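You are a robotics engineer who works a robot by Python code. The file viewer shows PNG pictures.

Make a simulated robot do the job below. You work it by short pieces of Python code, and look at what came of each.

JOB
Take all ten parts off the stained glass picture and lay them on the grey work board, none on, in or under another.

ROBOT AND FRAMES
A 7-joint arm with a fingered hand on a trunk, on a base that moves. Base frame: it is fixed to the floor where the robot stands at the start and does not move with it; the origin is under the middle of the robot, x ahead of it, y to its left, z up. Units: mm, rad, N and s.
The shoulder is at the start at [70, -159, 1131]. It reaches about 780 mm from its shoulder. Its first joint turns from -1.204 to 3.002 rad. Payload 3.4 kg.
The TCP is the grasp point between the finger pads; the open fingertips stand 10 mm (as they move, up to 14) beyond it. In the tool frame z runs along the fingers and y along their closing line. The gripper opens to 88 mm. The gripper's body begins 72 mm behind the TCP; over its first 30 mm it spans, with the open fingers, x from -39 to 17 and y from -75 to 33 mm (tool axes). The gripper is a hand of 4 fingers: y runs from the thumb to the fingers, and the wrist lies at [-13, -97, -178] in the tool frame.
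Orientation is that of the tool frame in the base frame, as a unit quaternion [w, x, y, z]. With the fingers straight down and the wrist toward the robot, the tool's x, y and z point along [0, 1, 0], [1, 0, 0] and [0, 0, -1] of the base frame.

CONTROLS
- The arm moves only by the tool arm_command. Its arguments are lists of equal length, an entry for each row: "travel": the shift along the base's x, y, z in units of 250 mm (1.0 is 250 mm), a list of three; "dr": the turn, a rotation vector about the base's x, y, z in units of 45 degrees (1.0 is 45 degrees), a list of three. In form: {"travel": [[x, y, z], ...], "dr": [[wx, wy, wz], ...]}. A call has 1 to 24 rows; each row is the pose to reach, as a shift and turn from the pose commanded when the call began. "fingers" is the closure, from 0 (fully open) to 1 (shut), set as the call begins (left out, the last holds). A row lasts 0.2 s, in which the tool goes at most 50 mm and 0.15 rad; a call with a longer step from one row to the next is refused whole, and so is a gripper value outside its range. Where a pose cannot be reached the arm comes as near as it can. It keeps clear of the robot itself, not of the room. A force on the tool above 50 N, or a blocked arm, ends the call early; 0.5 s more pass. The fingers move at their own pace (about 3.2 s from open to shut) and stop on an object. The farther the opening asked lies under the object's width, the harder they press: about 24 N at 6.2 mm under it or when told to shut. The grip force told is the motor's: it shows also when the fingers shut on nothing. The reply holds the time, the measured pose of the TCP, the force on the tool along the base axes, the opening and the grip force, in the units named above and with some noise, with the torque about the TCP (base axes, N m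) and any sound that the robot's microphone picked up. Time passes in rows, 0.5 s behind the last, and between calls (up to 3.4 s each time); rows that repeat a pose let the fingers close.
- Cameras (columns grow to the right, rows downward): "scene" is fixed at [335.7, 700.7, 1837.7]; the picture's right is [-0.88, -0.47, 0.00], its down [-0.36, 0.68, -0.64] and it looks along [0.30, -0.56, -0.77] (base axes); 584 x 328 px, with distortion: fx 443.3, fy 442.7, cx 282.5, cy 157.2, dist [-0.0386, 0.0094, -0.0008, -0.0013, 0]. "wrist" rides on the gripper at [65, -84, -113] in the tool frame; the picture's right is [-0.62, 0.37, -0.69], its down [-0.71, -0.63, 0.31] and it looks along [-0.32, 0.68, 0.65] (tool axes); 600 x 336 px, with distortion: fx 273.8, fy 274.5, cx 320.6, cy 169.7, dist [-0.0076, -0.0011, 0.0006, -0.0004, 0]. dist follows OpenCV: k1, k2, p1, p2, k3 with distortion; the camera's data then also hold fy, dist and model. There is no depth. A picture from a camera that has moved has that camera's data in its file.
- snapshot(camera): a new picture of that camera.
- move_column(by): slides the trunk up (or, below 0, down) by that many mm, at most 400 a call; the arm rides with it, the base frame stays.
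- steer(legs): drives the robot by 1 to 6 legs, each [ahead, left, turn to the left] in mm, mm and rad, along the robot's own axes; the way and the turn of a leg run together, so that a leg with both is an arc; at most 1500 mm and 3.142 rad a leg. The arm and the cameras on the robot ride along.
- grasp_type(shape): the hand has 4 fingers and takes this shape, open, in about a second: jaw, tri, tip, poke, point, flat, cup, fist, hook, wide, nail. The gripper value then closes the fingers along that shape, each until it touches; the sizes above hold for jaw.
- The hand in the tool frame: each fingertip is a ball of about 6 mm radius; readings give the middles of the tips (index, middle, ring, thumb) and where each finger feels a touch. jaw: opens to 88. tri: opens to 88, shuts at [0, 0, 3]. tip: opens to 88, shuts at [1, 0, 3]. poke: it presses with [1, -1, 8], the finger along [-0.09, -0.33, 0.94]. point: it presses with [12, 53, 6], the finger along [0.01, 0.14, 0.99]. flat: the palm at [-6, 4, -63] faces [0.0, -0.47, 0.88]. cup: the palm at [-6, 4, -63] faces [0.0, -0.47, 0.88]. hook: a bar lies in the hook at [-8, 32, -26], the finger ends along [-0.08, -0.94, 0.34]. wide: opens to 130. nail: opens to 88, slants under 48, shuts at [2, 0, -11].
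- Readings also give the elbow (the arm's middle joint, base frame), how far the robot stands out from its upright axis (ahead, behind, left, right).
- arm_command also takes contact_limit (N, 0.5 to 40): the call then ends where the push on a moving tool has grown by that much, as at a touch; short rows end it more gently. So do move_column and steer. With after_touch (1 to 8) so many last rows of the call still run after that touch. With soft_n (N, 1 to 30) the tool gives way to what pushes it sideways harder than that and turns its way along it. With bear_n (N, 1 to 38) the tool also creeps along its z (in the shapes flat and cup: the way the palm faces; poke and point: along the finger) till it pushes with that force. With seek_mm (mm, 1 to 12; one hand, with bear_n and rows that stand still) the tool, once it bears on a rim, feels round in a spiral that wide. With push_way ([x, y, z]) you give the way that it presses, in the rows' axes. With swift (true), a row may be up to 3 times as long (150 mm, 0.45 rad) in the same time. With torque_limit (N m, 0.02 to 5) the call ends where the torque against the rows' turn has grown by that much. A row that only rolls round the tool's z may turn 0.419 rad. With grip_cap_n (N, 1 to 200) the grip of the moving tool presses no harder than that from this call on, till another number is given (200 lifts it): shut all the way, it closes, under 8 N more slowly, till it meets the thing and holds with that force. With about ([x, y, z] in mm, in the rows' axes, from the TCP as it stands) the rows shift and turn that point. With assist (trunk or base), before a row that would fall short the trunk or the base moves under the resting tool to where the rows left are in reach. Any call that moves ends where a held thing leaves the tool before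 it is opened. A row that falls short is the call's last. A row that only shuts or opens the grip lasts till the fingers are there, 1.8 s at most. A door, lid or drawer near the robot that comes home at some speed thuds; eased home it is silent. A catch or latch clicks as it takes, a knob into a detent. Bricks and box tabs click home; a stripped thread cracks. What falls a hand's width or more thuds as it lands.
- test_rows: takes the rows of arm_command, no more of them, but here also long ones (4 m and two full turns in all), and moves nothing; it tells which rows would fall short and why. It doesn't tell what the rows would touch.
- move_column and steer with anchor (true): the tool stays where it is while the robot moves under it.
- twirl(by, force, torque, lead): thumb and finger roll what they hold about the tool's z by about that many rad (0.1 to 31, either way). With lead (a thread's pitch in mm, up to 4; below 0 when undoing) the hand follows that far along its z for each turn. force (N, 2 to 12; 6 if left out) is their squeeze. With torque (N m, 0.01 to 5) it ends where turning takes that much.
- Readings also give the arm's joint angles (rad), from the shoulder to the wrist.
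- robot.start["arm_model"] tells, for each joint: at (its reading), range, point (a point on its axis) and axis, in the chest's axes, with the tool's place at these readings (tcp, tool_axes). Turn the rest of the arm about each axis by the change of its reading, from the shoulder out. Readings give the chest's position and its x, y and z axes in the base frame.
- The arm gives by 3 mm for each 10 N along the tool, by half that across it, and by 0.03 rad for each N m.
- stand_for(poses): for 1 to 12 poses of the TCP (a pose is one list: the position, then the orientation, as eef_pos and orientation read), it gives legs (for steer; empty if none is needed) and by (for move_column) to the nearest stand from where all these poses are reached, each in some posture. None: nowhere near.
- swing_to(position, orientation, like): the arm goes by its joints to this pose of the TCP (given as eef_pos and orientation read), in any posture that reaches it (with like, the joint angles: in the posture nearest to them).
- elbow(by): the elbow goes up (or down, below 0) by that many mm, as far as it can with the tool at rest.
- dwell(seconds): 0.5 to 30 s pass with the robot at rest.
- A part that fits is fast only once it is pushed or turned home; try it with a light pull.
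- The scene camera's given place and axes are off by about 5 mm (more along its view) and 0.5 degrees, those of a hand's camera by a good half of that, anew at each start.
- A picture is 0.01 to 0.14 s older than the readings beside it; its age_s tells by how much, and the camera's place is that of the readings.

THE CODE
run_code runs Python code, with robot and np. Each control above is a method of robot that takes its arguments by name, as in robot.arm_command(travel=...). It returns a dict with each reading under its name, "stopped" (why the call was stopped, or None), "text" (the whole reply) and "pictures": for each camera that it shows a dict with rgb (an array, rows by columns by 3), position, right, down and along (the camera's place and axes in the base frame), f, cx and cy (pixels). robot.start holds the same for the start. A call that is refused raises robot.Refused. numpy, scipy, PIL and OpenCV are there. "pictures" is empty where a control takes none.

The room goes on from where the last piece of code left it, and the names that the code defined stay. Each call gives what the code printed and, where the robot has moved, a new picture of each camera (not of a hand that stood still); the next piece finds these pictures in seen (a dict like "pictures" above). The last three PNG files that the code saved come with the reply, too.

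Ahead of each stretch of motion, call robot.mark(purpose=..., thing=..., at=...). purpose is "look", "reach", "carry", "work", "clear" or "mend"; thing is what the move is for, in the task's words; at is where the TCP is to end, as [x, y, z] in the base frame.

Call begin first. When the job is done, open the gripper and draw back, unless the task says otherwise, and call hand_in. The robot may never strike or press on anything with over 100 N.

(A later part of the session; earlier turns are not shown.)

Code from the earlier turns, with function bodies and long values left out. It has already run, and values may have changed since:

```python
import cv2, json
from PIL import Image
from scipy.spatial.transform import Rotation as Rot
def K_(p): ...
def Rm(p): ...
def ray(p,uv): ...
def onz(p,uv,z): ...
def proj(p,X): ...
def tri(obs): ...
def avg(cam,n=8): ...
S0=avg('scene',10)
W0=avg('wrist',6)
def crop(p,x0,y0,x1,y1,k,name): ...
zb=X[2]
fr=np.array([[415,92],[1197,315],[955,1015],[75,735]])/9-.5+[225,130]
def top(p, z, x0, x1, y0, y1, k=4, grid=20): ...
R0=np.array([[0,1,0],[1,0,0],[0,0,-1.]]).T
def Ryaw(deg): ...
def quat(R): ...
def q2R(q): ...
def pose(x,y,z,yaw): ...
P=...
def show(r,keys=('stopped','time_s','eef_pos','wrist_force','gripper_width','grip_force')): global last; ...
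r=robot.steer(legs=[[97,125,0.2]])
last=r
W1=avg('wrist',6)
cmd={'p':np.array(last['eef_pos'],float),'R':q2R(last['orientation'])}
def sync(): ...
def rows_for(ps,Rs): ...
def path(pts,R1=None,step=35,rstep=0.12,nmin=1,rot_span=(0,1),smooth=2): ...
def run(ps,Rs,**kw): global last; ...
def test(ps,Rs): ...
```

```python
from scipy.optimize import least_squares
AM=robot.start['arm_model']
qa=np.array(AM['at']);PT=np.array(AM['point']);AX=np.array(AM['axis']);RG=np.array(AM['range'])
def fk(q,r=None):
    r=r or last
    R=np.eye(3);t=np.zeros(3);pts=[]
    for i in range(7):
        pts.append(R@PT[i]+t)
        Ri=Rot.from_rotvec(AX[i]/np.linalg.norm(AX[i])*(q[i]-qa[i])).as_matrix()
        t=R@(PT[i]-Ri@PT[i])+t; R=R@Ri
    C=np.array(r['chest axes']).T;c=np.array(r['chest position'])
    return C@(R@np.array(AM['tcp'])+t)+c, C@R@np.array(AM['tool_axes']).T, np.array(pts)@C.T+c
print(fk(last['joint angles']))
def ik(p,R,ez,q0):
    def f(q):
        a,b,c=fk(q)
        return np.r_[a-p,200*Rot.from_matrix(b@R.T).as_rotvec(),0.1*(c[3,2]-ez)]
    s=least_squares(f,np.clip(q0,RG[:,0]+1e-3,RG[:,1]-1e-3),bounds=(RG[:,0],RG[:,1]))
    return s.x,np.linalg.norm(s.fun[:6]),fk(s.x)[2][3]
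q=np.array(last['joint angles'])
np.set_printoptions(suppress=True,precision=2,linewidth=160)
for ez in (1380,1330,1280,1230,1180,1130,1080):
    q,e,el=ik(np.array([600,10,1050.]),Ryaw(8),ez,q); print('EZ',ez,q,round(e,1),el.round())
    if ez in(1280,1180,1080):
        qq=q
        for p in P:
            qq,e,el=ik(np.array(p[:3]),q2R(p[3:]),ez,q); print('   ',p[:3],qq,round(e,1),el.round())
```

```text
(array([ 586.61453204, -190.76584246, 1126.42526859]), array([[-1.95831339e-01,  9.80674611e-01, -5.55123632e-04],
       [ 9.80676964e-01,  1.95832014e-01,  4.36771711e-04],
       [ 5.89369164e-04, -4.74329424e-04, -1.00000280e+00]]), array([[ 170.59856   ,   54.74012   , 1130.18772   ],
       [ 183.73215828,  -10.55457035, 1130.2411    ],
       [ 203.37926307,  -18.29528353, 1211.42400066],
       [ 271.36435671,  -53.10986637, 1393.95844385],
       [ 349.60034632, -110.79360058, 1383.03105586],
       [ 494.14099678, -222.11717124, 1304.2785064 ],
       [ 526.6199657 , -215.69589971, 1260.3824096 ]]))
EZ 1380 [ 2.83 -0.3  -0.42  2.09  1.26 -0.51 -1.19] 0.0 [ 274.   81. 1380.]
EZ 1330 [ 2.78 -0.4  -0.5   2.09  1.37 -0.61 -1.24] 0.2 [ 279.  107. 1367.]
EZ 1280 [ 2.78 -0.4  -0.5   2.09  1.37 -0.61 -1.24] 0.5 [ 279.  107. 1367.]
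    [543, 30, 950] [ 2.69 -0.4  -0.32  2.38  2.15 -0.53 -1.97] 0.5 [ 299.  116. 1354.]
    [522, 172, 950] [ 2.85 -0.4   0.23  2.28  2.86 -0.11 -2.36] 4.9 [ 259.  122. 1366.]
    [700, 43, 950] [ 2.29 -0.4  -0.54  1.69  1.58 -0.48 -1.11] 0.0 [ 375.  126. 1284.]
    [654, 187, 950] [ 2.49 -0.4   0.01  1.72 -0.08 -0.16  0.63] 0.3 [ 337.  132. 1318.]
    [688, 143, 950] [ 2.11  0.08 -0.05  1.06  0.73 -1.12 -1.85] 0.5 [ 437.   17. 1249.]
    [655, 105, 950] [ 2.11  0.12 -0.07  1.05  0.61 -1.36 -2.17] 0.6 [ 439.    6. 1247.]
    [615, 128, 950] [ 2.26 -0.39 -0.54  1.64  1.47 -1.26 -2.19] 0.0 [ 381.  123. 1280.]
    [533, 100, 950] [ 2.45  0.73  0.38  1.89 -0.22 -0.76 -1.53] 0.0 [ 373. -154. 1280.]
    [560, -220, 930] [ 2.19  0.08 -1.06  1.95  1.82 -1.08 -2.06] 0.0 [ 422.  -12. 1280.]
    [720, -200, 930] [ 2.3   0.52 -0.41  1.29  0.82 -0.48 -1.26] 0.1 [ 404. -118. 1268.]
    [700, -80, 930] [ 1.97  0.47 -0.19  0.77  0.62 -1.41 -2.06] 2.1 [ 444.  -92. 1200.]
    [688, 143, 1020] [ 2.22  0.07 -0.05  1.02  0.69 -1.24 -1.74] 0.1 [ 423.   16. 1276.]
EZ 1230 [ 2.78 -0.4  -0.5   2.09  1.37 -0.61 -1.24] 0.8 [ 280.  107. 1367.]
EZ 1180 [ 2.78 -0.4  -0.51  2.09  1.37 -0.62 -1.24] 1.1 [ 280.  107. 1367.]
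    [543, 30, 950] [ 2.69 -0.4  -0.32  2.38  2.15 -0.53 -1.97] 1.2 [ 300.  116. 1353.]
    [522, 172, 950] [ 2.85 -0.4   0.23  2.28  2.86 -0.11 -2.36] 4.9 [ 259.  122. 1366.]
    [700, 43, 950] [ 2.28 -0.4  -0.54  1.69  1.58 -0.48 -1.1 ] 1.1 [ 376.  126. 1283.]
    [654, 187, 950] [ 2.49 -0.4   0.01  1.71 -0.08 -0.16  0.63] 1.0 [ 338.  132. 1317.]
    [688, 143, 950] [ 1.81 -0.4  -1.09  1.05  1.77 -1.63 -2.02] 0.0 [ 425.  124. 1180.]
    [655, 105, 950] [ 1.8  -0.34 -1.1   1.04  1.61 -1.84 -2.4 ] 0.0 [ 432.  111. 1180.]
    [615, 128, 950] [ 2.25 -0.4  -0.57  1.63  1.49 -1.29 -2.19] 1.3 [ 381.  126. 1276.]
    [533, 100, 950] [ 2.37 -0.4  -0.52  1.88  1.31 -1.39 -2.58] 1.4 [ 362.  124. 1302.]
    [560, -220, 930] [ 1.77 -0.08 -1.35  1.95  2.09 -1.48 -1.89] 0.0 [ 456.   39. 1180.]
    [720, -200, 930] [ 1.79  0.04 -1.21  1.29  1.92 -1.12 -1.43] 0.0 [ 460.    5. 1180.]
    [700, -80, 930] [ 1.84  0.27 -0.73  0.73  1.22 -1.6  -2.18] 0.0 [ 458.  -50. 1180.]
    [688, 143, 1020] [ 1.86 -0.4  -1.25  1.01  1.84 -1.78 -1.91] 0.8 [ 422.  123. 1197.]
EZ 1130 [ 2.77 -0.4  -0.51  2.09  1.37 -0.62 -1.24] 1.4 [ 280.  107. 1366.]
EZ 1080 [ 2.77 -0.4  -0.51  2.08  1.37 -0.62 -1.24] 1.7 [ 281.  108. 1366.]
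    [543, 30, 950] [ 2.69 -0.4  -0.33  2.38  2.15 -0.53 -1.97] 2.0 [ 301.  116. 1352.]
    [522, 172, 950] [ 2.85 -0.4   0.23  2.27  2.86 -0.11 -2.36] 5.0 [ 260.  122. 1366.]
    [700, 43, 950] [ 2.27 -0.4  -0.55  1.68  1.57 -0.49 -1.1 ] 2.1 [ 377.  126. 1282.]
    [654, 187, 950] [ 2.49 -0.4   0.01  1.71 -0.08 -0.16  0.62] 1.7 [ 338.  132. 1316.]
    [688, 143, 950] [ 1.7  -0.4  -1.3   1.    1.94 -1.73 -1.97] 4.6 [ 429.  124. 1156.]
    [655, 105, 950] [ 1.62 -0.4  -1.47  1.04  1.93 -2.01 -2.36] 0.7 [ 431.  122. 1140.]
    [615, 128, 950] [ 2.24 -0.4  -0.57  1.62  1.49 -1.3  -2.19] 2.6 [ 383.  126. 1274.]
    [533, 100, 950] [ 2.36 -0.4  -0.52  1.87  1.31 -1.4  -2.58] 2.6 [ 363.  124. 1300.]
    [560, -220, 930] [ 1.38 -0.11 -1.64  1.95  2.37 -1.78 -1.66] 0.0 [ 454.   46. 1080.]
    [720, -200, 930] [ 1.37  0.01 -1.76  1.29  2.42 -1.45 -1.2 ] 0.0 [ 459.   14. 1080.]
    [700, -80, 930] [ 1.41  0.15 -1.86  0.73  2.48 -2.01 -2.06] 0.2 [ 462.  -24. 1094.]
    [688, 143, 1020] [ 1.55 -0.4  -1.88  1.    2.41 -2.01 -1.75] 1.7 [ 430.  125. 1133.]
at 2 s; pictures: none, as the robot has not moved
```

```python
def swivel(c):
    s,e,w=c[1],c[3],c[5]; a=(w-s)/np.linalg.norm(w-s)
    up=np.array([0,0,1.])-a*a[2]; up/=np.linalg.norm(up); rt=np.cross(a,up)
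    return np.degrees(np.arctan2((e-s)@rt,(e-s)@up))
def ik(p,R,sw,q0):
    def f(q):
        a,b,c=fk(q)
        return np.r_[a-p,200*Rot.from_matrix(b@R.T).as_rotvec(),0.3*(swivel(c)-sw)]
    s=least_squares(f,np.clip(q0,RG[:,0]+1e-3,RG[:,1]-1e-3),bounds=(RG[:,0],RG[:,1]))
    return s.x,np.linalg.norm(s.fun[:6]),fk(s.x)[2][3]
q=np.array(last['joint angles']); print(swivel(fk(q)[2]))
QS={}
for sw in (0,20,40,60,80,100):
    q,e,el=ik(np.array([600,10,1050.]),Ryaw(8),sw,q); print('SW',sw,q,round(e,1),el.round()); QS[sw]=q
    if sw in(40,60,80,100):
        for p in P:
            qq,e,el=ik(np.array(p[:3]),q2R(p[3:]),sw,q); print('   ',p[:3],qq,round(e,1),el.round())
for tgt in ([600,10,1050],[640,30,1040],[543,30,1050]):
    ps,Rs=path([tgt],Ryaw(8)); test(ps,Rs)
```

```text
-4.08315330129036
SW 0 [ 2.95  0.04 -0.21  2.09  0.42 -0.23 -0.54] 0.0 [ 267.  -12. 1399.]
SW 20 [ 2.97  0.2  -0.13  2.08 -0.34 -0.23  0.15] 1.8 [ 269.  -54. 1394.]
SW 40 [ 2.97  0.7   0.15  2.09 -1.38 -0.62  0.92] 0.5 [ 283. -170. 1339.]
    [543, 30, 950] [ 2.81  0.71  0.1   2.38 -2.12 -0.59  1.68] 0.0 [ 313. -167. 1324.]
    [522, 172, 950] [ 2.46  0.43  0.67  2.28 -1.96 -0.86  1.95] 0.0 [ 383.  -72. 1319.]
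    [700, 43, 950] [ 2.35  0.59  0.41  1.69 -1.66 -0.57  1.23] 0.0 [ 397. -118. 1279.]
    [654, 187, 950] [ 2.24  0.32  0.68  1.72 -1.72 -0.81  1.62] 0.0 [ 420.  -36. 1281.]
    [688, 143, 950] [ 2.01  0.42  0.58  1.05 -0.06 -1.01 -1.48] 0.0 [ 446.  -59. 1220.]
    [655, 105, 950] [ 2.01  0.46  0.56  1.04 -0.09 -1.28 -1.83] 0.0 [ 444.  -70. 1219.]
    [615, 128, 950] [ 2.31  0.58  0.43  1.64 -0.11 -0.63 -1.31] 0.0 [ 403. -112. 1274.]
    [533, 100, 950] [ 2.49  0.66  0.3   1.89 -0.09 -0.75 -1.64] 0.0 [ 373. -140. 1293.]
    [560, -220, 930] [ 2.97  0.7  -0.73  1.95 -2.39  0.21  1.49] 0.6 [ 277. -191. 1325.]
    [720, -200, 930] [ 2.39  0.94  0.09  1.28 -0.61 -0.43 -0.31] 0.0 [ 361. -203. 1233.]
    [700, -80, 930] [ 1.95  0.6   0.14  0.73 -2.86  1.38  1.2 ] 0.5 [ 437. -117. 1190.]
    [688, 143, 1020] [ 2.13  0.4   0.58  1.02 -0.06 -1.13 -1.41] 0.0 [ 434.  -57. 1250.]
SW 60 [ 2.87  0.95  0.36  2.09 -1.56 -0.87  0.96] 0.0 [ 297. -214. 1287.]
    [543, 30, 950] [ 2.71  1.03  0.29  2.38 -2.08 -0.86  1.44] 0.0 [ 316. -224. 1256.]
    [522, 172, 950] [ 2.19  0.65  0.94  2.28 -2.04 -1.15  1.8 ] 0.0 [ 412. -119. 1253.]
    [700, 43, 950] [ 2.16  0.82  0.76  1.69 -1.84 -0.82  1.16] 0.0 [ 401. -161. 1227.]
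    [654, 187, 950] [ 2.02  0.5   0.99  1.72 -1.91 -1.06  1.54] 0.0 [ 439.  -75. 1228.]
    [688, 143, 950] [ 1.87  0.55  0.95  1.05 -0.47 -1.05 -1.29] 0.0 [ 449.  -85. 1188.]
    [655, 105, 950] [ 1.88  0.59  0.94  1.04 -0.44 -1.33 -1.66] 0.0 [ 445.  -96. 1188.]
    [615, 128, 950] [ 2.12  0.79  0.79  1.64 -0.65 -0.72 -0.94] 0.0 [ 407. -154. 1224.]
    [533, 100, 950] [ 2.3   0.91  0.63  1.89 -0.56 -0.84 -1.27] 0.0 [ 375. -187. 1236.]
    [560, -220, 930] [ 0.51  2.03  2.23  1.95 -1.38 -0.47  0.13] 0.0 [ 200. -273. 1230.]
    [720, -200, 930] [ 2.27  1.14  0.46  1.28 -1.13 -0.59 -0.04] 0.0 [ 345. -232. 1193.]
    [700, -80, 930] [ 1.78  0.82  0.91  0.73 -0.43 -1.39 -1.69] 0.0 [ 424. -154. 1157.]
    [688, 143, 1020] [ 2.    0.53  0.94  1.02 -0.44 -1.17 -1.23] 0.0 [ 441.  -82. 1220.]
SW 80 [ 2.5   1.21  0.86  2.09 -1.74 -1.16  0.94] 0.0 [ 319. -242. 1215.]
    [543, 30, 950] [ 2.26  1.32  0.83  2.38 -2.12 -1.14  1.25] 0.0 [ 317. -254. 1173.]
    [522, 172, 950] [ 1.8   0.79  1.34  2.28 -2.15 -1.42  1.63] 0.0 [ 427. -144. 1172.]
    [700, 43, 950] [ 1.8   0.96  1.27  1.69 -2.01 -1.06  1.06] 0.0 [ 402. -184. 1163.]
    [654, 187, 950] [ 1.73  0.61  1.36  1.72 -2.1  -1.3   1.42] 0.0 [ 449.  -97. 1163.]
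    [688, 143, 950] [ 1.68  0.62  1.36  1.05 -0.84 -1.16 -1.14] 0.0 [ 450.  -99. 1150.]
    [655, 105, 950] [ 1.68  0.66  1.35  1.04 -0.77 -1.42 -1.52] 0.0 [ 446. -110. 1149.]
    [615, 128, 950] [ 1.78  0.93  1.28  1.64 -1.05 -0.91 -0.71] 0.0 [ 408. -177. 1162.]
    [533, 100, 950] [ 1.88  1.09  1.19  1.89 -0.93 -1.03 -1.01] 0.0 [ 376. -213. 1166.]
    [560, -220, 930] [ 1.22  1.9   1.76  1.95 -1.62 -0.75  0.16] 0.0 [ 180. -290. 1158.]
    [720, -200, 930] [ 1.83  1.29  1.16  1.28 -1.48 -0.79  0.04] 0.0 [ 335. -247. 1145.]
    [700, -80, 930] [ 1.61  0.87  1.36  0.73 -0.77 -1.46 -1.59] 0.0 [ 420. -163. 1132.]
    [688, 143, 1020] [ 1.81  0.6   1.35  1.02 -0.79 -1.27 -1.09] 0.0 [ 447.  -95. 1183.]
SW 100 [ 1.54  1.27  1.94  2.09 -1.9  -1.45  0.86] 0.0 [ 342. -243. 1137.]
    [543, 30, 950] [ 0.85  1.31  2.32  2.38 -2.21 -1.4   1.06] 0.0 [ 316. -254. 1085.]
    [522, 172, 950] [ 1.34  0.79  1.8   2.28 -2.31 -1.66  1.44] 0.0 [ 427. -145. 1086.]
    [700, 43, 950] [ 1.33  0.96  1.88  1.69 -2.19 -1.28  0.91] 0.0 [ 402. -184. 1095.]
    [654, 187, 950] [ 1.4   0.61  1.78  1.72 -2.31 -1.5   1.27] 0.0 [ 449.  -97. 1095.]
    [688, 143, 950] [ 1.46  0.62  1.79  1.05 -1.18 -1.3  -1.04] 0.0 [ 450.  -99. 1108.]
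    [655, 105, 950] [ 1.45  0.66  1.79  1.04 -1.09 -1.56 -1.42] 0.0 [ 446. -110. 1109.]
    [615, 128, 950] [ 1.35  0.93  1.86  1.64 -1.35 -1.14 -0.6 ] 0.0 [ 408. -177. 1096.]
    [533, 100, 950] [ 1.25  1.09  1.96  1.89 -1.2  -1.27 -0.87] 0.0 [ 375. -213. 1092.]
    [560, -220, 930] [ 2.09  1.94  1.13  1.95 -1.79 -1.03  0.11] 0.0 [ 176. -287. 1081.]
    [720, -200, 930] [ 1.07  1.27  2.17  1.28 -1.76 -0.99  0.03] 0.0 [ 333. -246. 1094.]
    [700, -80, 930] [ 1.42  0.87  1.84  0.73 -1.1  -1.56 -1.52] 0.0 [ 419. -162. 1106.]
    [688, 143, 1020] [ 1.6   0.6   1.77  1.01 -1.12 -1.41 -0.99] 0.0 [ 452.  -94. 1144.]
every row is in reach
fingertips at the last pose, as now bent (base frame): [[646.0, 22.0, 1049.0], [649.0, 8.0, 1048.0], [651.0, -6.0, 1051.0], [549.0, 3.0, 1049.0]]
every row is in reach
fingertips at the last pose, as now bent (base frame): [[686.0, 42.0, 1039.0], [689.0, 28.0, 1038.0], [691.0, 14.0, 1041.0], [589.0, 23.0, 1039.0]]
would fall short: row 6, 7, 8, 9 (row 6: the arm would meet the robot's body; short by 33.0 mm and 0.0 rad; another posture of the arm reaches the last pose; with assist the robot looks for a place from which the rows are in reach)
fingertips at the last pose, as now bent (base frame): [[589.0, 42.0, 1049.0], [592.0, 28.0, 1048.0], [594.0, 14.0, 1051.0], [492.0, 23.0, 1049.0]]
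at 2 s; pictures: scene, wrist
```

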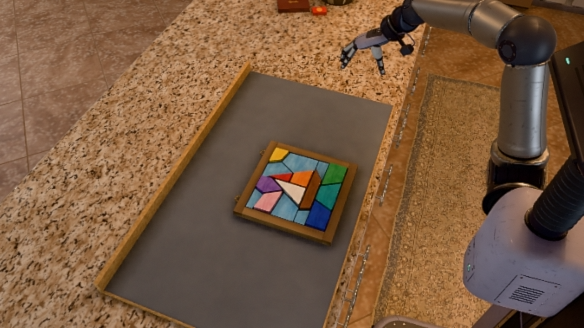

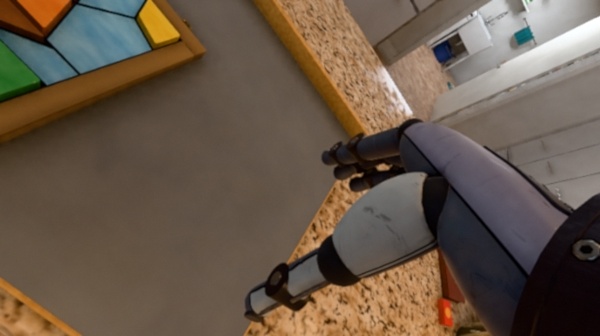

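```python
Rt=q2R(last['orientation']); 
CP=Rt.T@(W1['position']-np.array(last['eef_pos'])); CR=Rm(W1)@Rt
print(CP,CR)
def cam_at(p,R):
    c=dict(W1); c['position']=np.array(p)+R@CP; M=CR@R.T; c['right'],c['down'],c['along']=M; return c
FR=onz(S0,fr,zb+18)
for t in ([600,10,1050],[580,30,1050],[570,40,1040],[600,60,1040],[560,30,1060]):
    print(t,proj(cam_at(t,Ryaw(8)),FR).round().tolist())
q1,e,el=ik(np.array([570,40,1040.]),Ryaw(8),80,QS[80]); print(q1)
q0=np.array(last['joint angles'])
for t in np.linspace(0,1,9):
    a,b,c=fk(q0+(q1-q0)*t); print(a.round(),b[:,2])
```

```text
[  64.6   -84.65 -112.54] [[-0.62  0.37 -0.69]
 [-0.71 -0.63  0.31]
 [-0.32  0.69  0.65]]
[600, 10, 1050] [[309.0, 160.0], [144.0, 406.0], [-375.0, 74.0], [141.0, -35.0]]
[580, 30, 1050] [[326.0, 165.0], [193.0, 390.0], [-263.0, 95.0], [174.0, -16.0]]
[570, 40, 1040] [[339.0, 165.0], [220.0, 386.0], [-215.0, 95.0], [193.0, -14.0]]
[600, 60, 1040] [[339.0, 190.0], [207.0, 459.0], [-303.0, 174.0], [182.0, 7.0]]
[560, 30, 1060] [[327.0, 159.0], [209.0, 357.0], [-174.0, 90.0], [187.0, -9.0]]
[ 2.41  1.2   0.97  2.22 -1.8  -1.23  1.09]
[ 587. -191. 1126.] [-0.  0. -1.]
[ 555. -122. 1044.] [-0.34  0.11 -0.93]
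[512. -68. 995.] [-0.59  0.09 -0.8 ]
[477. -32. 968.] [-0.73 -0.02 -0.69]
[458.  -9. 955.] [-0.75 -0.14 -0.65]
[461.   9. 951.] [-0.68 -0.23 -0.7 ]
[485.  26. 959.] [-0.53 -0.23 -0.82]
[525.  39. 987.] [-0.31 -0.15 -0.94]
[ 570.   40. 1040.] [ 0. -0. -1.]
at 2 s; pictures: none, as the robot has not moved
```

```python
t=[555,50,1110]
print(proj(cam_at(t,Ryaw(8)),FR).round().tolist())
q1,e,el=ik(np.array(t,float),Ryaw(8),80,QS[80]); print(q1,e,el)
robot.mark(purpose='reach',thing='parts of the stained glass picture',at=t)
r=robot.swing_to(position=t,orientation=quat(Ryaw(8)),like=q1.tolist()); last=r
print(r['text'])
cmd['p']=np.array(t,float);cmd['R']=Ryaw(8)
W2=avg('wrist',8)
crop(W2,0,0,400,336,3,'a.png')
```

```text
[[312.0, 180.0], [204.0, 358.0], [-92.0, 155.0], [185.0, 36.0]]
[ 2.54  1.13  1.06  2.16 -1.59 -1.35  1.05] 3.4781173576957613e-13 [ 321.38 -229.97 1239.57]
time_s: 5.9
eef_pos: [556.6, 49.2, 1110.6]
orientation: [-0.002, 0.656, 0.755, -0.003]
wrist_force: [-0.6, 0.9, -0.4]
wrist_torque: [-0.01, -0.02, -0.03]
gripper_width: 87.7
grip_force: 0.0
shape: jaw
fingertips: [[5.1, 49.0, 1.9], [-9.5, 50.3, 2.8], [-22.9, 49.5, -0.4], [-0.8, -49.7, 1.8]]
joint angles: [2.567, 1.117, 1.03, 2.155, -1.581, -1.333, 1.045]
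elbow: [316.5, -226.8, 1246.6]
trunk travel left (down, up): [-753.0, 87.0]
robot x, y, heading: [84.4, 133.2, 0.194]
stands out: [510.0, 260.0, 262.0, 473.0]
chest position: [83.6, 130.4, 1130.9]
chest axes: [[0.9804, 0.1971, -0.0003], [-0.1971, 0.9804, 0.0014], [0.0005, -0.0013, 1.0]]
at 6 s; pictures: scene, wrist, a.png
```

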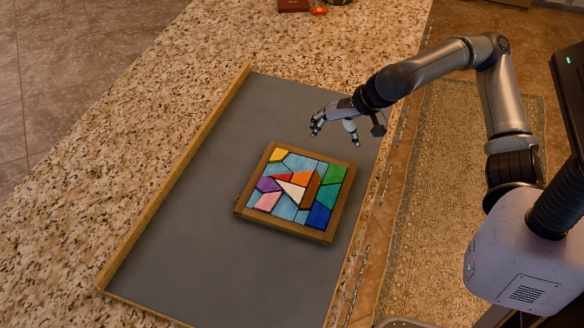

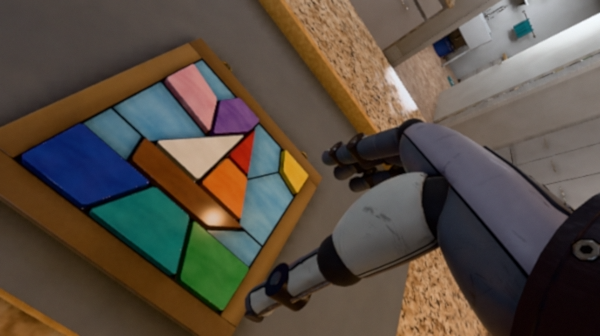

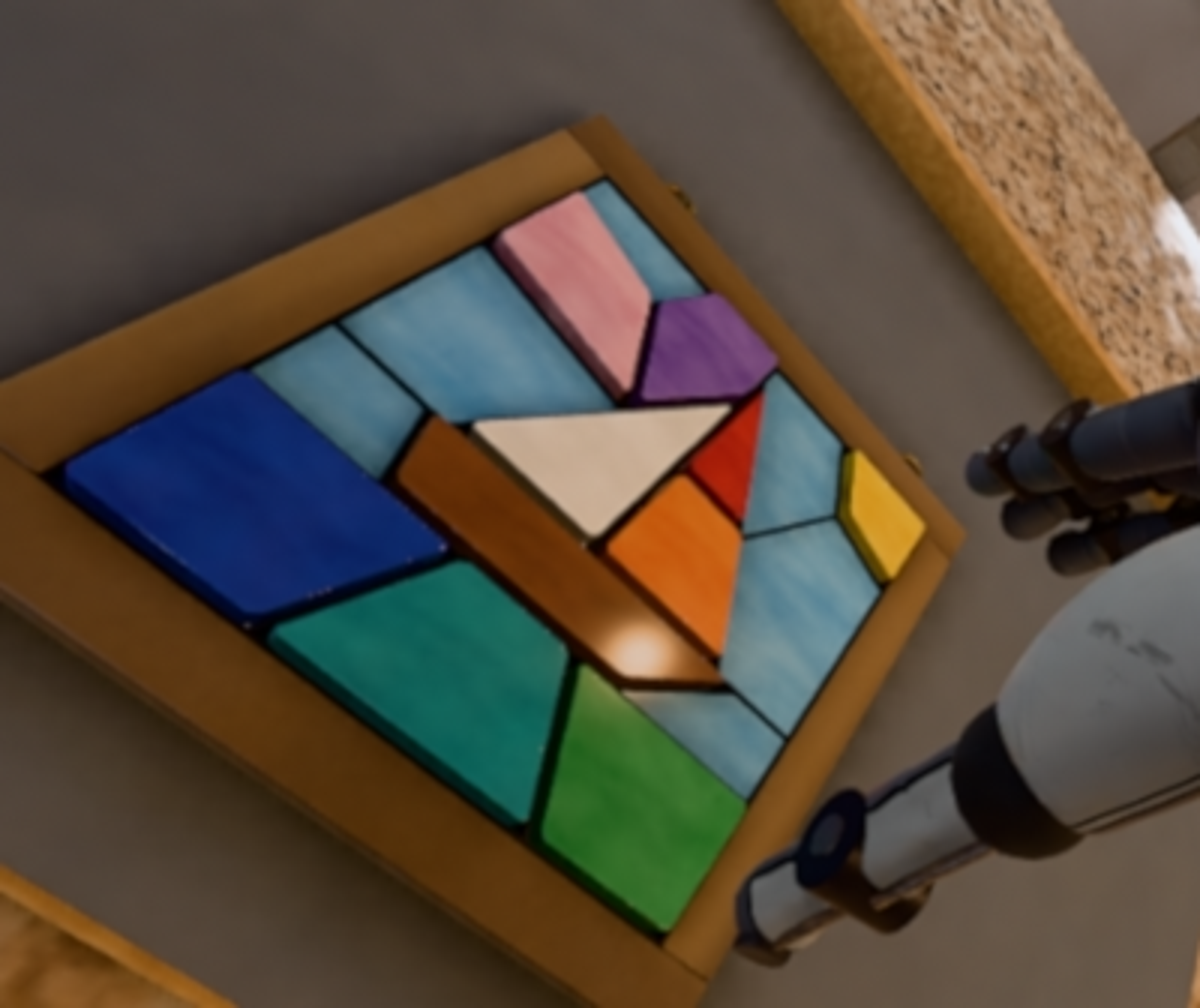

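```python
crop(W2,130,30,330,200,7,'a.png')
crop(W2,0,100,170,290,6,'b.png')
crop(W2,150,150,330,336,6,'c.png')
```

```text
at 6 s; pictures: a.png, b.png, c.png
```

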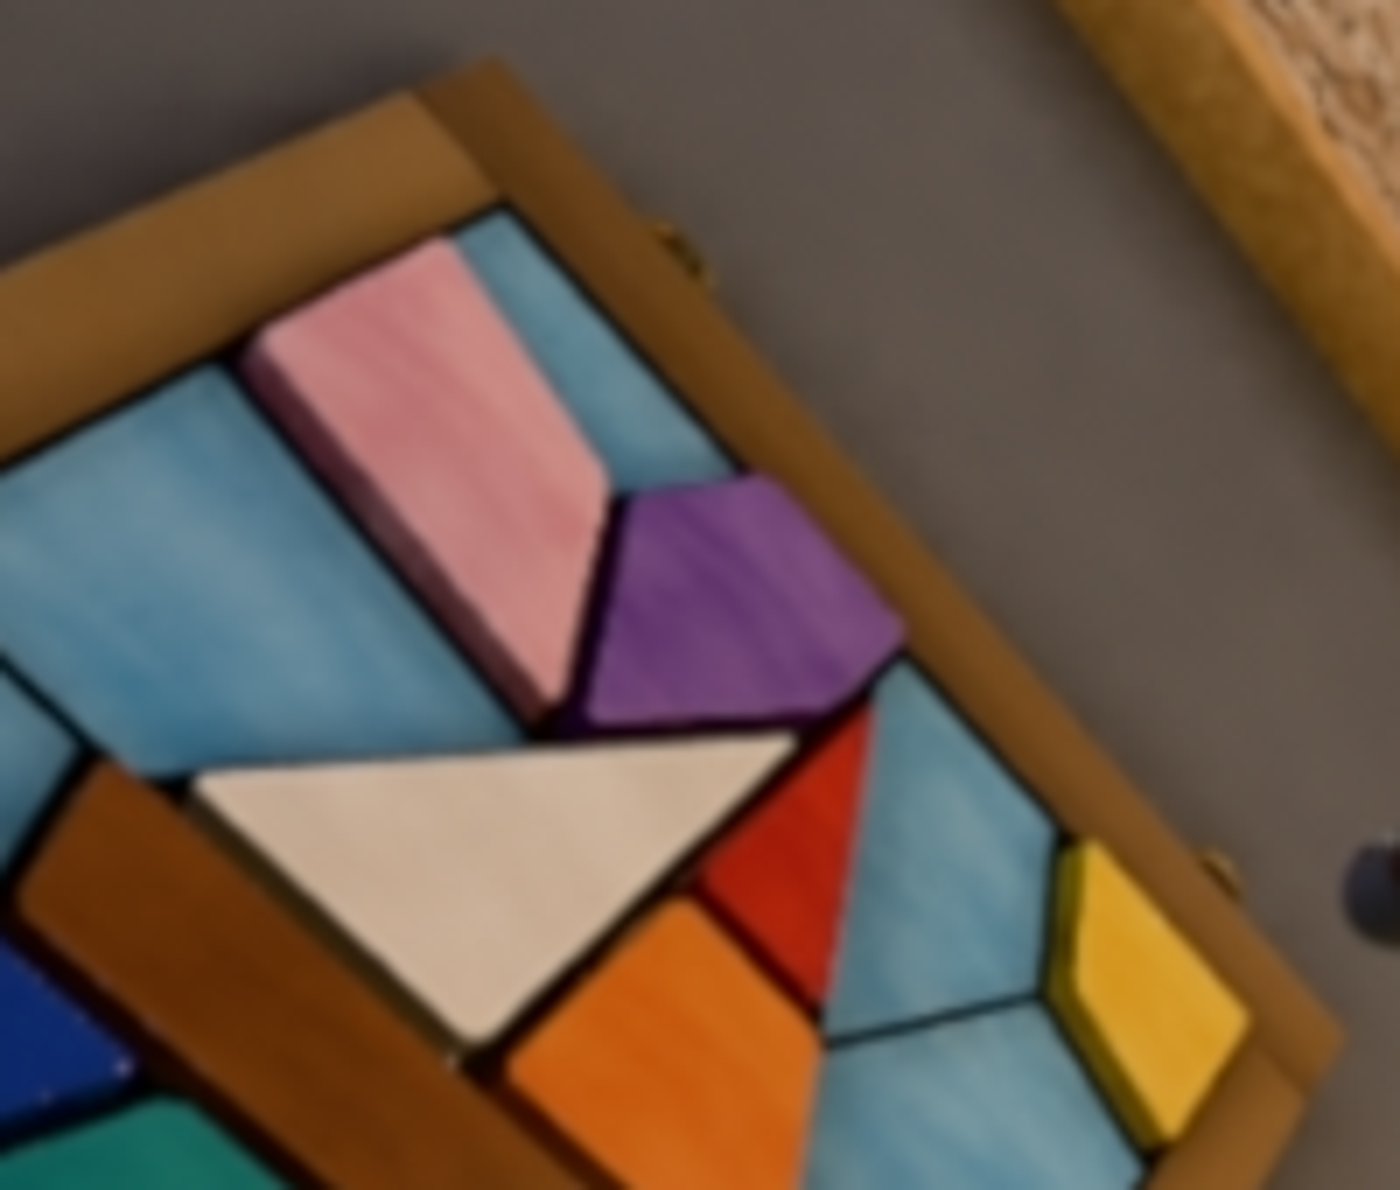

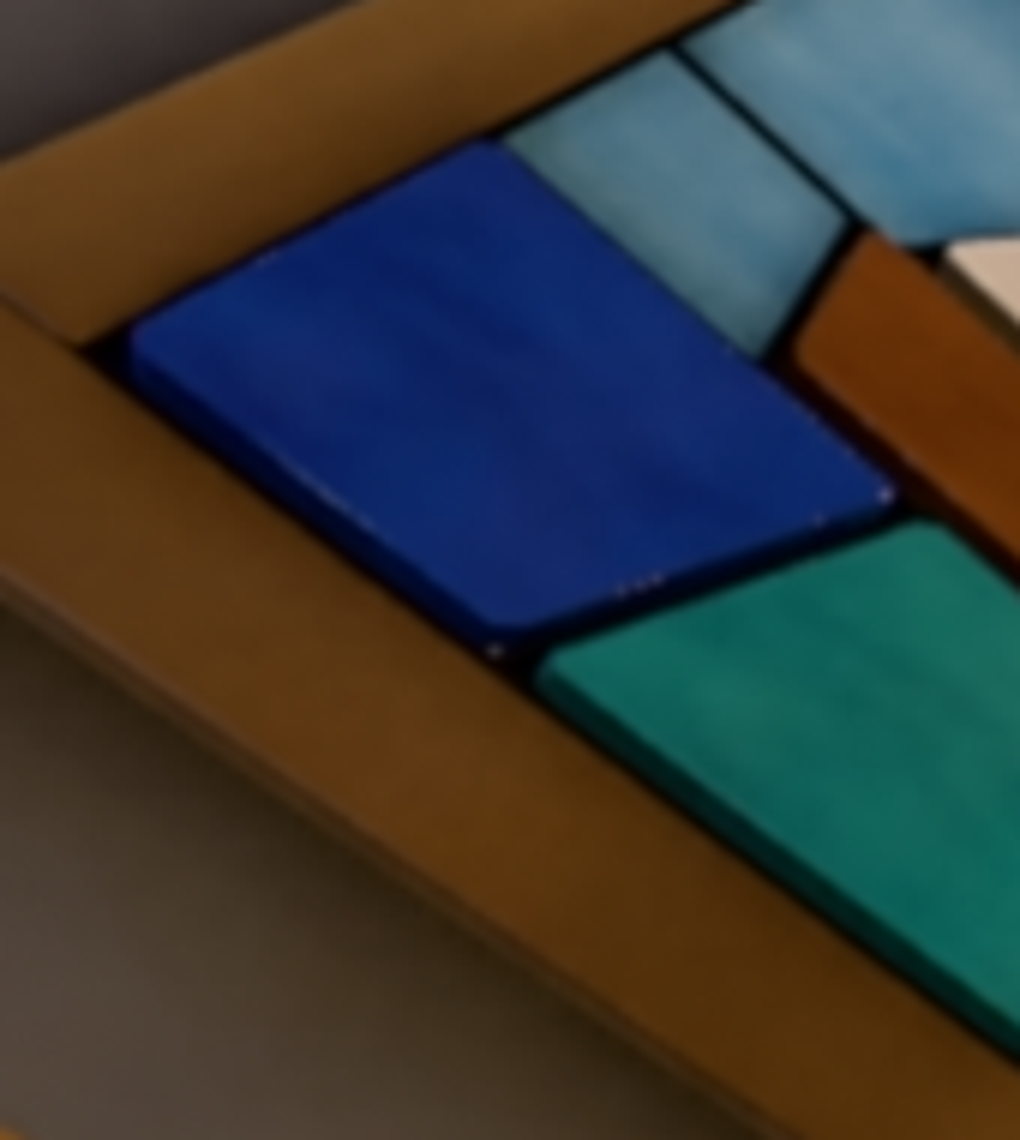

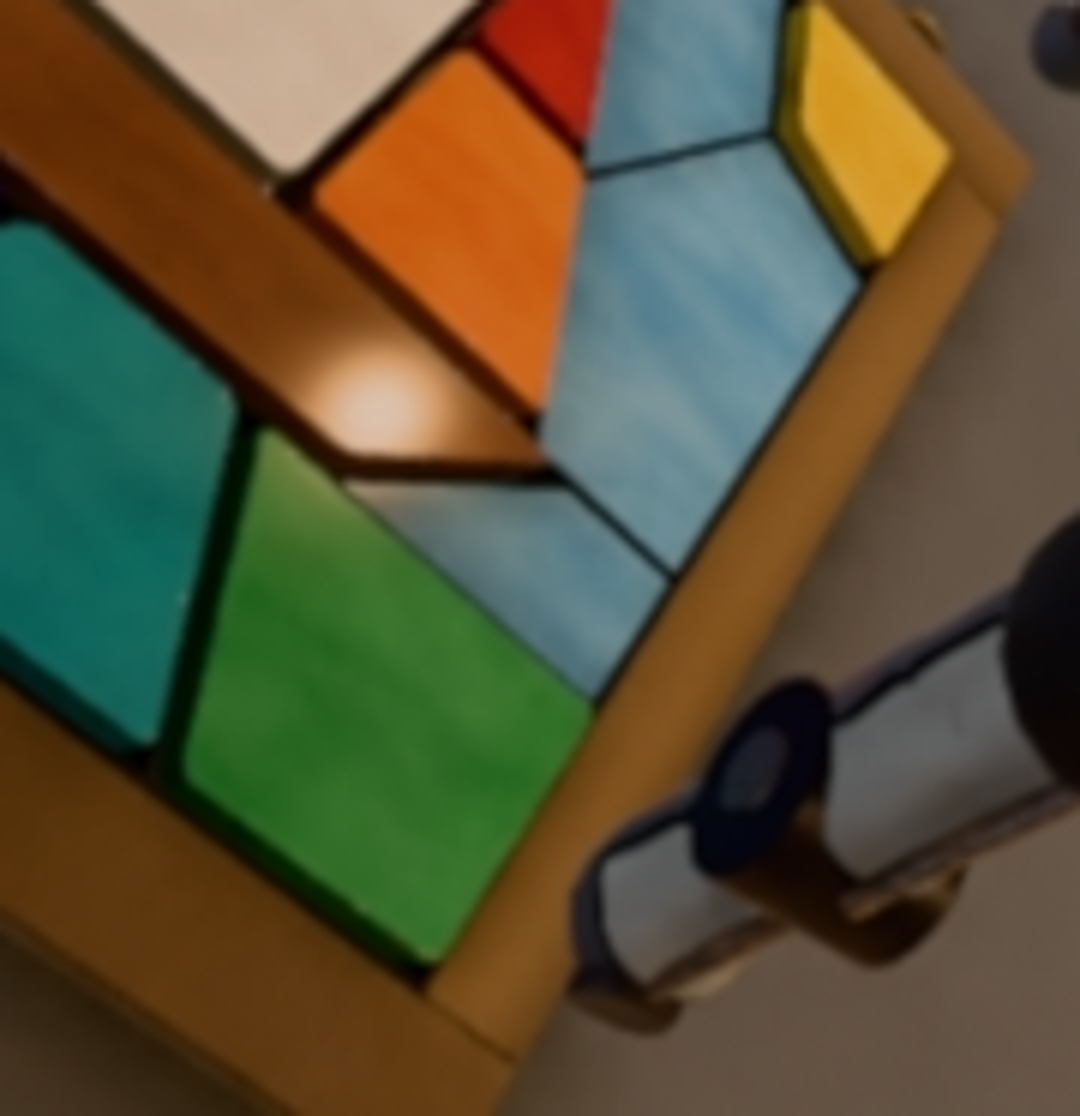

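```python
def U(o,k,d): return {n:np.array(v)/k-.5+o for n,v in d.items()}
oW2={**U([130,30],7,{'f.TL':(495,55),'f.TR':(1347,1035),'f.iTL':(507,203),'f.sTL':(412,92),'f.sTR':(1308,1100),
'pink.BL':(255,338),'pink.TL':(447,233),'pink.TR':(612,478),'pink.BR':(555,708),
'purple.L':(630,495),'purple.TL':(768,472),'purple.TR':(908,628),'purple.R':(815,710),'purple.B':(585,722),
'white.BL':(190,775),'white.A':(805,733),'white.BR':(478,1048),'red.BL':(697,880),'red.A':(873,697),'red.BR':(822,1005),
'orange.BL':(503,1072),'orange.TL':(683,893),'orange.TR':(820,1037),
'yellow.BL':(1073,978),'yellow.TL':(1092,835),'yellow.TR':(1252,1020),'yellow.BR':(1173,1140),'g.J1':(1040,995)}),
**U([0,100],6,{'blue.BL':(128,332),'blue.TL':(488,135),'blue.TR':(900,495),'blue.BR':(497,632),'teal.BL':(542,660),'teal.TL':(930,515),'brown.BL':(793,352),'brown.TL':(868,228),'g.J3':(670,43)}),
**U([150,150],6,{'teal.TR':(240,395),'teal.BR':(150,755),'green.BL':(180,778),'green.TL':(262,422),'green.TR':(595,712),'green.BR':(432,968),'brown.TR':(565,470),'brown.BR':(340,455),'orange.BR':(540,422),'g.J2':(675,577),'f.sBR':(517,1060)})}
oS=U([225,130],9,{'f.TR':(415,92),'f.TL':(75,735),'f.iTL':(183,692),'f.sTL':(152,752),'f.sTR':(478,110),'f.sBR':(1117,295),
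'pink.TL':(255,697),'pink.TR':(342,575),'pink.BR':(517,548),'pink.BL':(398,737),
'purple.TL':(277,508),'purple.TR':(332,413),'purple.R':(410,421),'purple.B':(508,540),'purple.L':(345,558),
'white.A':(445,440),'white.BR':(727,520),'white.BL':(662,678),'red.A':(400,410),'red.BR':(607,388),'red.BL':(575,460),
'orange.TL':(583,465),'orange.TR':(622,385),'orange.BR':(797,360),'orange.BL':(732,510),
'yellow.TR':(460,155),'yellow.BR':(578,185),'yellow.BL':(503,268),'yellow.TL':(395,277),
'brown.TR':(818,355),'brown.BR':(866,455),'brown.BL':(768,702),'brown.TL':(672,700),
'green.TR':(945,292),'green.BR':(1103,335),'green.BL':(1052,465),'green.TL':(872,488),
'teal.TR':(866,503),'teal.BR':(1047,477),'teal.BL':(953,722),'teal.TL':(818,622),
'blue.TR':(813,635),'blue.BR':(950,738),'blue.BL':(893,897),'blue.TL':(725,845),'g.J1':(513,287),'g.J2':(843,278),'g.J3':(615,826)})
oS['b.c']=np.array([370+372/16-.5,85+325/16-.5])
oW1=U([0,0],6,{'f.TR':(1240,300),'f.sTR':(1167,335),'yellow.TR':(1083,215),'yellow.BR':(932,265),'yellow.BL':(830,78),'g.J1':(815,107),'g.J2':(478,447),'green.TR':(243,483),'orange.BR':(265,172),'brown.TR':(272,222)})
oW0={'b.c':np.array([130+383/12-.5,105+340/12-.5])}
def adj(p,e):
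    c=dict(p); M=Rm(p); c['position']=np.array(p['position'])+e[:3]@M
    c['right'],c['down'],c['along']=Rot.from_rotvec(e[3:6]).as_matrix()@M; return c
views=[('s',S0,oS),('w',W0,oW0),('w',W1,oW1),('w',W2,oW2)]
def bundle(views,extra=None):
    names=list(dict.fromkeys([n for n in oW2]+[n for v in views for n in v[2]])); gs=list(dict.fromkeys(n.split('.')[0] for n in names))
    X0={n:onz(*[(p,o[n]) for t,p,o in views if n in o][-1],945)[0] for n in names}
    nv=len(views)
    x0=np.r_[np.zeros(12+6*nv),np.full(len(gs),945.),np.array([X0[n][:2] for n in names]).ravel()]
    def un(x):
        z=dict(zip(gs,x[12+6*nv:12+6*nv+len(gs)])); xy=x[12+6*nv+len(gs):].reshape(-1,2)
        return z,{n:np.r_[xy[i],z[n.split('.')[0]]] for i,n in enumerate(names)}
    def f(x):
        z,X=un(x); out=[x[:3]/[5,5,10],x[3:6]/0.008,x[6:9]/[2.5,2.5,4],x[9:12]/0.005]
        for i,(t,p,o) in enumerate(views):
            d=x[12+6*i:18+6*i]; out+=[d[:3]/0.6,d[3:]/0.002]
            c=adj(p,(x[:6] if t=='s' else x[6:12])+d)
            out.append(((proj(c,[X[n] for n in o])-np.array(list(o.values())))/0.5).ravel())
        if extra: out.append(extra(x,z,X))
        return np.concatenate(out)
    s=least_squares(f,x0,loss='soft_l1',f_scale=2,x_scale='jac')
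    z,X=un(s.x); sd=np.sqrt(np.diag(np.linalg.inv(s.jac.T@s.jac)))
    print('rms',np.sqrt(np.mean(s.fun**2)),'scene',s.x[:3],np.degrees(s.x[3:6]),'wrist',s.x[6:9],np.degrees(s.x[9:12]))
    print({g:round(v,1) for g,v in z.items()}, 'sd',sd[12+6*nv],sd[-4:])
    return s.x,z,X
bx,Z,XP=bundle(views)
for n,v in XP.items(): print(n,v[:2].round(1),end='; ')
tips=np.array(last['fingertips']); Rt=q2R(last['orientation'])
tw=tips@Rt.T+last['eef_pos']
im=cv2.resize(W2['rgb'][130:336,230:400],None,fx=6,fy=6,interpolation=cv2.INTER_CUBIC)
for c,col in((W2,(255,0,0)),(adj(W2,bx[6:12]),(0,255,0))):
    for X in tw:
        d=X-c['position'];d/=np.linalg.norm(d);a=np.cross(d,[0,0,1]);a/=np.linalg.norm(a);b=np.cross(d,a)
        uv=(proj(c,[X+6*(a*np.cos(t)+b*np.sin(t)) for t in np.linspace(0,6.3,30)])+.5-[230,130])*6
        cv2.polylines(im,[uv.astype(np.int32)],True,col,1)
Image.fromarray(im).save('a.png')
```

```text
rms 0.5783682789242443 scene [-0.94 -4.65  2.95] [-0.29  0.22  0.06] wrist [-0.98  0.16 -0.69] [0.14 0.15 0.08]
{'f': np.float64(947.2), 'pink': np.float64(952.9), 'purple': np.float64(952.6), 'white': np.float64(953.9), 'red': np.float64(955.8), 'orange': np.float64(953.8), 'yellow': np.float64(954.2), 'g': np.float64(946.4), 'blue': np.float64(953.2), 'teal': np.float64(954.7), 'brown': np.float64(954.9), 'green': np.float64(954.1), 'b': np.float64(930.1)} sd 3.6954306195417956 [3.41 2.91 3.97 3.  ]
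f.TL [721.8 240.1]; f.TR [755.3  -1. ]; f.iTL [703.6 215.4]; f.sTL [701. 237.]; f.sTR [733.9  -4.2]; pink.BL [643.1 205.2]; pink.TL [684.1 211.2]; pink.TR [681.5 165.9]; pink.BR [644.5 137.8]; purple.L [682.9 162. ]; purple.TL [710.5 155.3]; purple.TR [715.2 119.4]; purple.R [687.5 116. ]; purple.B [647.7 134.1]; white.BL [591.6 153.9]; white.A [680.4 113.8]; white.BR [598.3 102.3]; red.BL [643.7 104. ]; red.A [696.  112.3]; red.BR [647.8  76.3]; orange.BL [598.9  97.6]; orange.TL [641.5 103.6]; orange.TR [645.1  72.3]; yellow.BL [696.   50.7]; yellow.TL [721.6  68.4]; yellow.TR [727.4  19.1]; yellow.BR [691.4  14.1]; g.J1 [694.5  50.6]; blue.BL [508.8 187.1]; blue.TL [552.9 193.6]; blue.TR [562.  124.8]; blue.BR [514.4 136.7]; teal.BL [515.5 130.9]; teal.TL [562.7 120. ]; brown.BL [563.3 149.7]; brown.TL [583.9 160.8]; g.J3 [582.8 198.9]; teal.TR [568.4  79.7]; teal.BR [526.   48.1]; green.BL [526.8  42.5]; green.TL [568.5  74.1]; green.TR [578.5  -0.8]; green.BR [533.5  -6.8]; brown.TR [602.1  34.3]; brown.BR [574.1  62.4]; orange.BR [605.7  42.5]; g.J2 [609.5   1.4]; f.sBR [535.3 -30.9]; b.c [ 511.1 -311. ];
at 6 s; pictures: a.png
```

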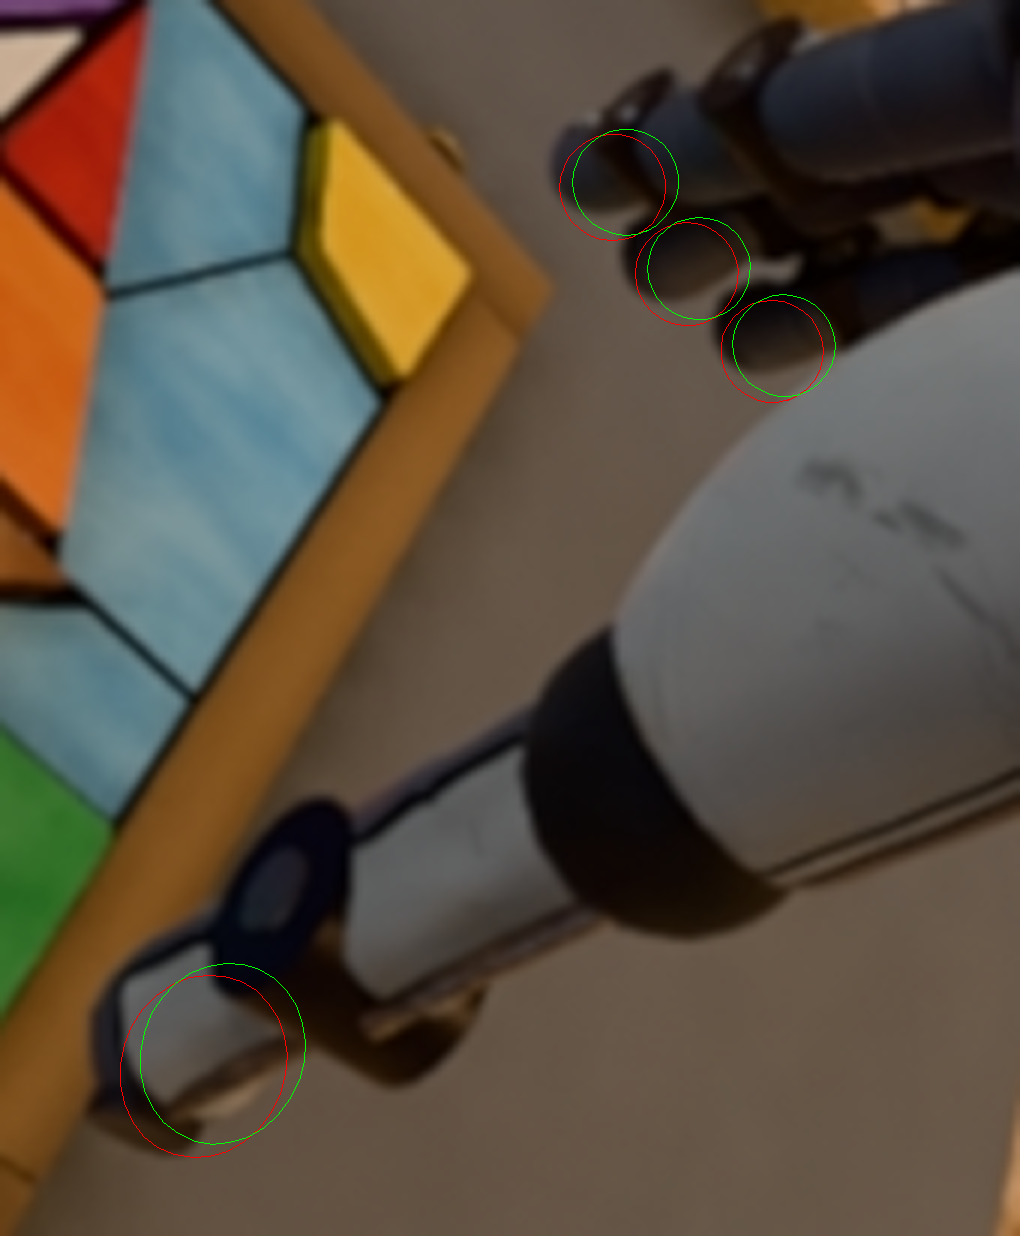

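```python
tipobs=np.array([(595,165),(668,255),(760,327),(175,1060)])/6-.5+[230,130]
tw2=tw.copy()
def ex_tips(x,z,X): return ((proj(adj(W2,x[6:12]),tw2)-tipobs)/np.array([1.5,1.5,1.5,2.5])[:,None]).ravel()
bx,Z,XP=bundle(views,ex_tips)
ORD={'pink':'BL TL TR BR','purple':'L TL TR R B','white':'BL A BR','red':'BL A BR','orange':'BL TL TR BR','yellow':'BL TL TR BR','blue':'BL TL TR BR','teal':'BL TL TR BR','green':'BL TL TR BR','brown':'BL TL TR BR'}
def poly(n): return np.array([XP[n+'.'+k] for k in ORD[n].split()])
def com(P):
    m=cv2.moments(P[:,:2].astype(np.float32)); return np.array([m['m10'],m['m01']])/m['m00'],m['m00']
for n in ORD: print(n,poly(n)[:,:2].round(1).tolist(),com(poly(n)))
g=com(poly('green'))[0]
t=[g[0],g[1]-5,1000]
robot.mark(purpose='reach',thing='green part',at=[t[0],t[1],955])
r=robot.grasp_type(shape='tip'); print(r['fingertips'],r['gripper_width'])
r=run(*path([t],Ryaw(8),step=25),fingers=0.35); print(r['text'])
W3=avg('wrist',6); r3=r
crop(W3,0,0,450,336,3,'a.png')
```

```text
rms 0.5845367652365865 scene [-1.28 -6.4   5.64] [-0.38  0.25 -0.01] wrist [1.98 1.64 2.1 ] [0.18 0.06 0.06]
{'f': np.float64(947.0), 'pink': np.float64(952.7), 'purple': np.float64(952.4), 'white': np.float64(953.7), 'red': np.float64(955.7), 'orange': np.float64(953.5), 'yellow': np.float64(954.0), 'g': np.float64(946.1), 'blue': np.float64(952.8), 'teal': np.float64(954.4), 'brown': np.float64(954.6), 'green': np.float64(953.8), 'b': np.float64(929.5)} sd 2.2289916515139807 [1.7  1.48 2.19 1.53]
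pink [[646.3, 201.4], [687.2, 207.5], [684.7, 162.1], [647.6, 134.1]] (array([665.07, 176.17]), 2191.03860498406)
purple [[686.0, 158.3], [713.6, 151.5], [718.4, 115.5], [690.6, 112.2], [650.8, 130.3]] (array([690.33, 133.97]), 2001.964657518547)
white [[594.7, 150.2], [683.5, 110.0], [601.3, 98.6]] (array([626.5 , 119.59]), 2159.2145099057816)
red [[646.7, 100.3], [699.1, 108.5], [650.8, 72.5]] (array([665.55,  93.77]), 743.2385653913952)
orange [[601.9, 93.9], [644.6, 99.8], [648.2, 68.4], [608.8, 38.7]] (array([623.99,  74.43]), 1867.8794877395267)
yellow [[699.1, 46.8], [724.7, 64.5], [730.5, 15.1], [694.4, 10.2]] (array([713.19,  33.34]), 1329.8681031074666)
blue [[511.8, 183.5], [556.0, 189.9], [565.0, 121.1], [517.4, 133.0]] (array([538.76, 156.69]), 2717.0540139479563)
teal [[518.5, 127.2], [565.7, 116.3], [571.4, 75.9], [528.9, 44.4]] (array([543.6 ,  90.29]), 2847.6327500822954)
green [[529.8, 38.8], [571.5, 70.4], [581.5, -4.6], [536.4, -10.5]] (array([556.29,  24.18]), 2852.823766175832)
brown [[566.4, 146.0], [587.0, 157.1], [605.1, 30.5], [577.1, 58.6]] (array([584.76,  97.  ]), 2478.841178601142)
[[-0.2, 46.5, 2.2], [-6.8, -2.6, -38.4], [-20.7, -6.2, -45.4], [-0.8, -49.7, 1.8]] 86.1
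time_s: 8.6
eef_pos: [556.1, 19.8, 998.7]
orientation: [-0.002, 0.655, 0.756, -0.003]
wrist_force: [0.2, -0.2, -0.3]
wrist_torque: [0.02, 0.01, -0.02]
gripper_width: 58.9
grip_force: 0.2
shape: tip
fingertips: [[-0.2, 33.7, 4.5], [-7.7, -3.4, -39.9], [-20.3, -6.1, -45.9], [-0.1, -35.1, 2.9]]
joint angles: [2.442, 1.307, 0.822, 2.316, -1.92, -1.18, 1.108]
elbow: [308.6, -252.9, 1188.9]
joints allow a turn about the tool's z of: [3.491, -3.84]
trunk travel left (down, up): [-753.0, 87.0]
robot x, y, heading: [84.4, 133.2, 0.194]
stands out: [488.0, 260.0, 262.0, 496.0]
chest position: [83.6, 130.2, 1130.9]
chest axes: [[0.9804, 0.1971, -0.0003], [-0.1971, 0.9804, 0.0015], [0.0006, -0.0015, 1.0]]
at 9 s; pictures: scene, wrist, a.png
```

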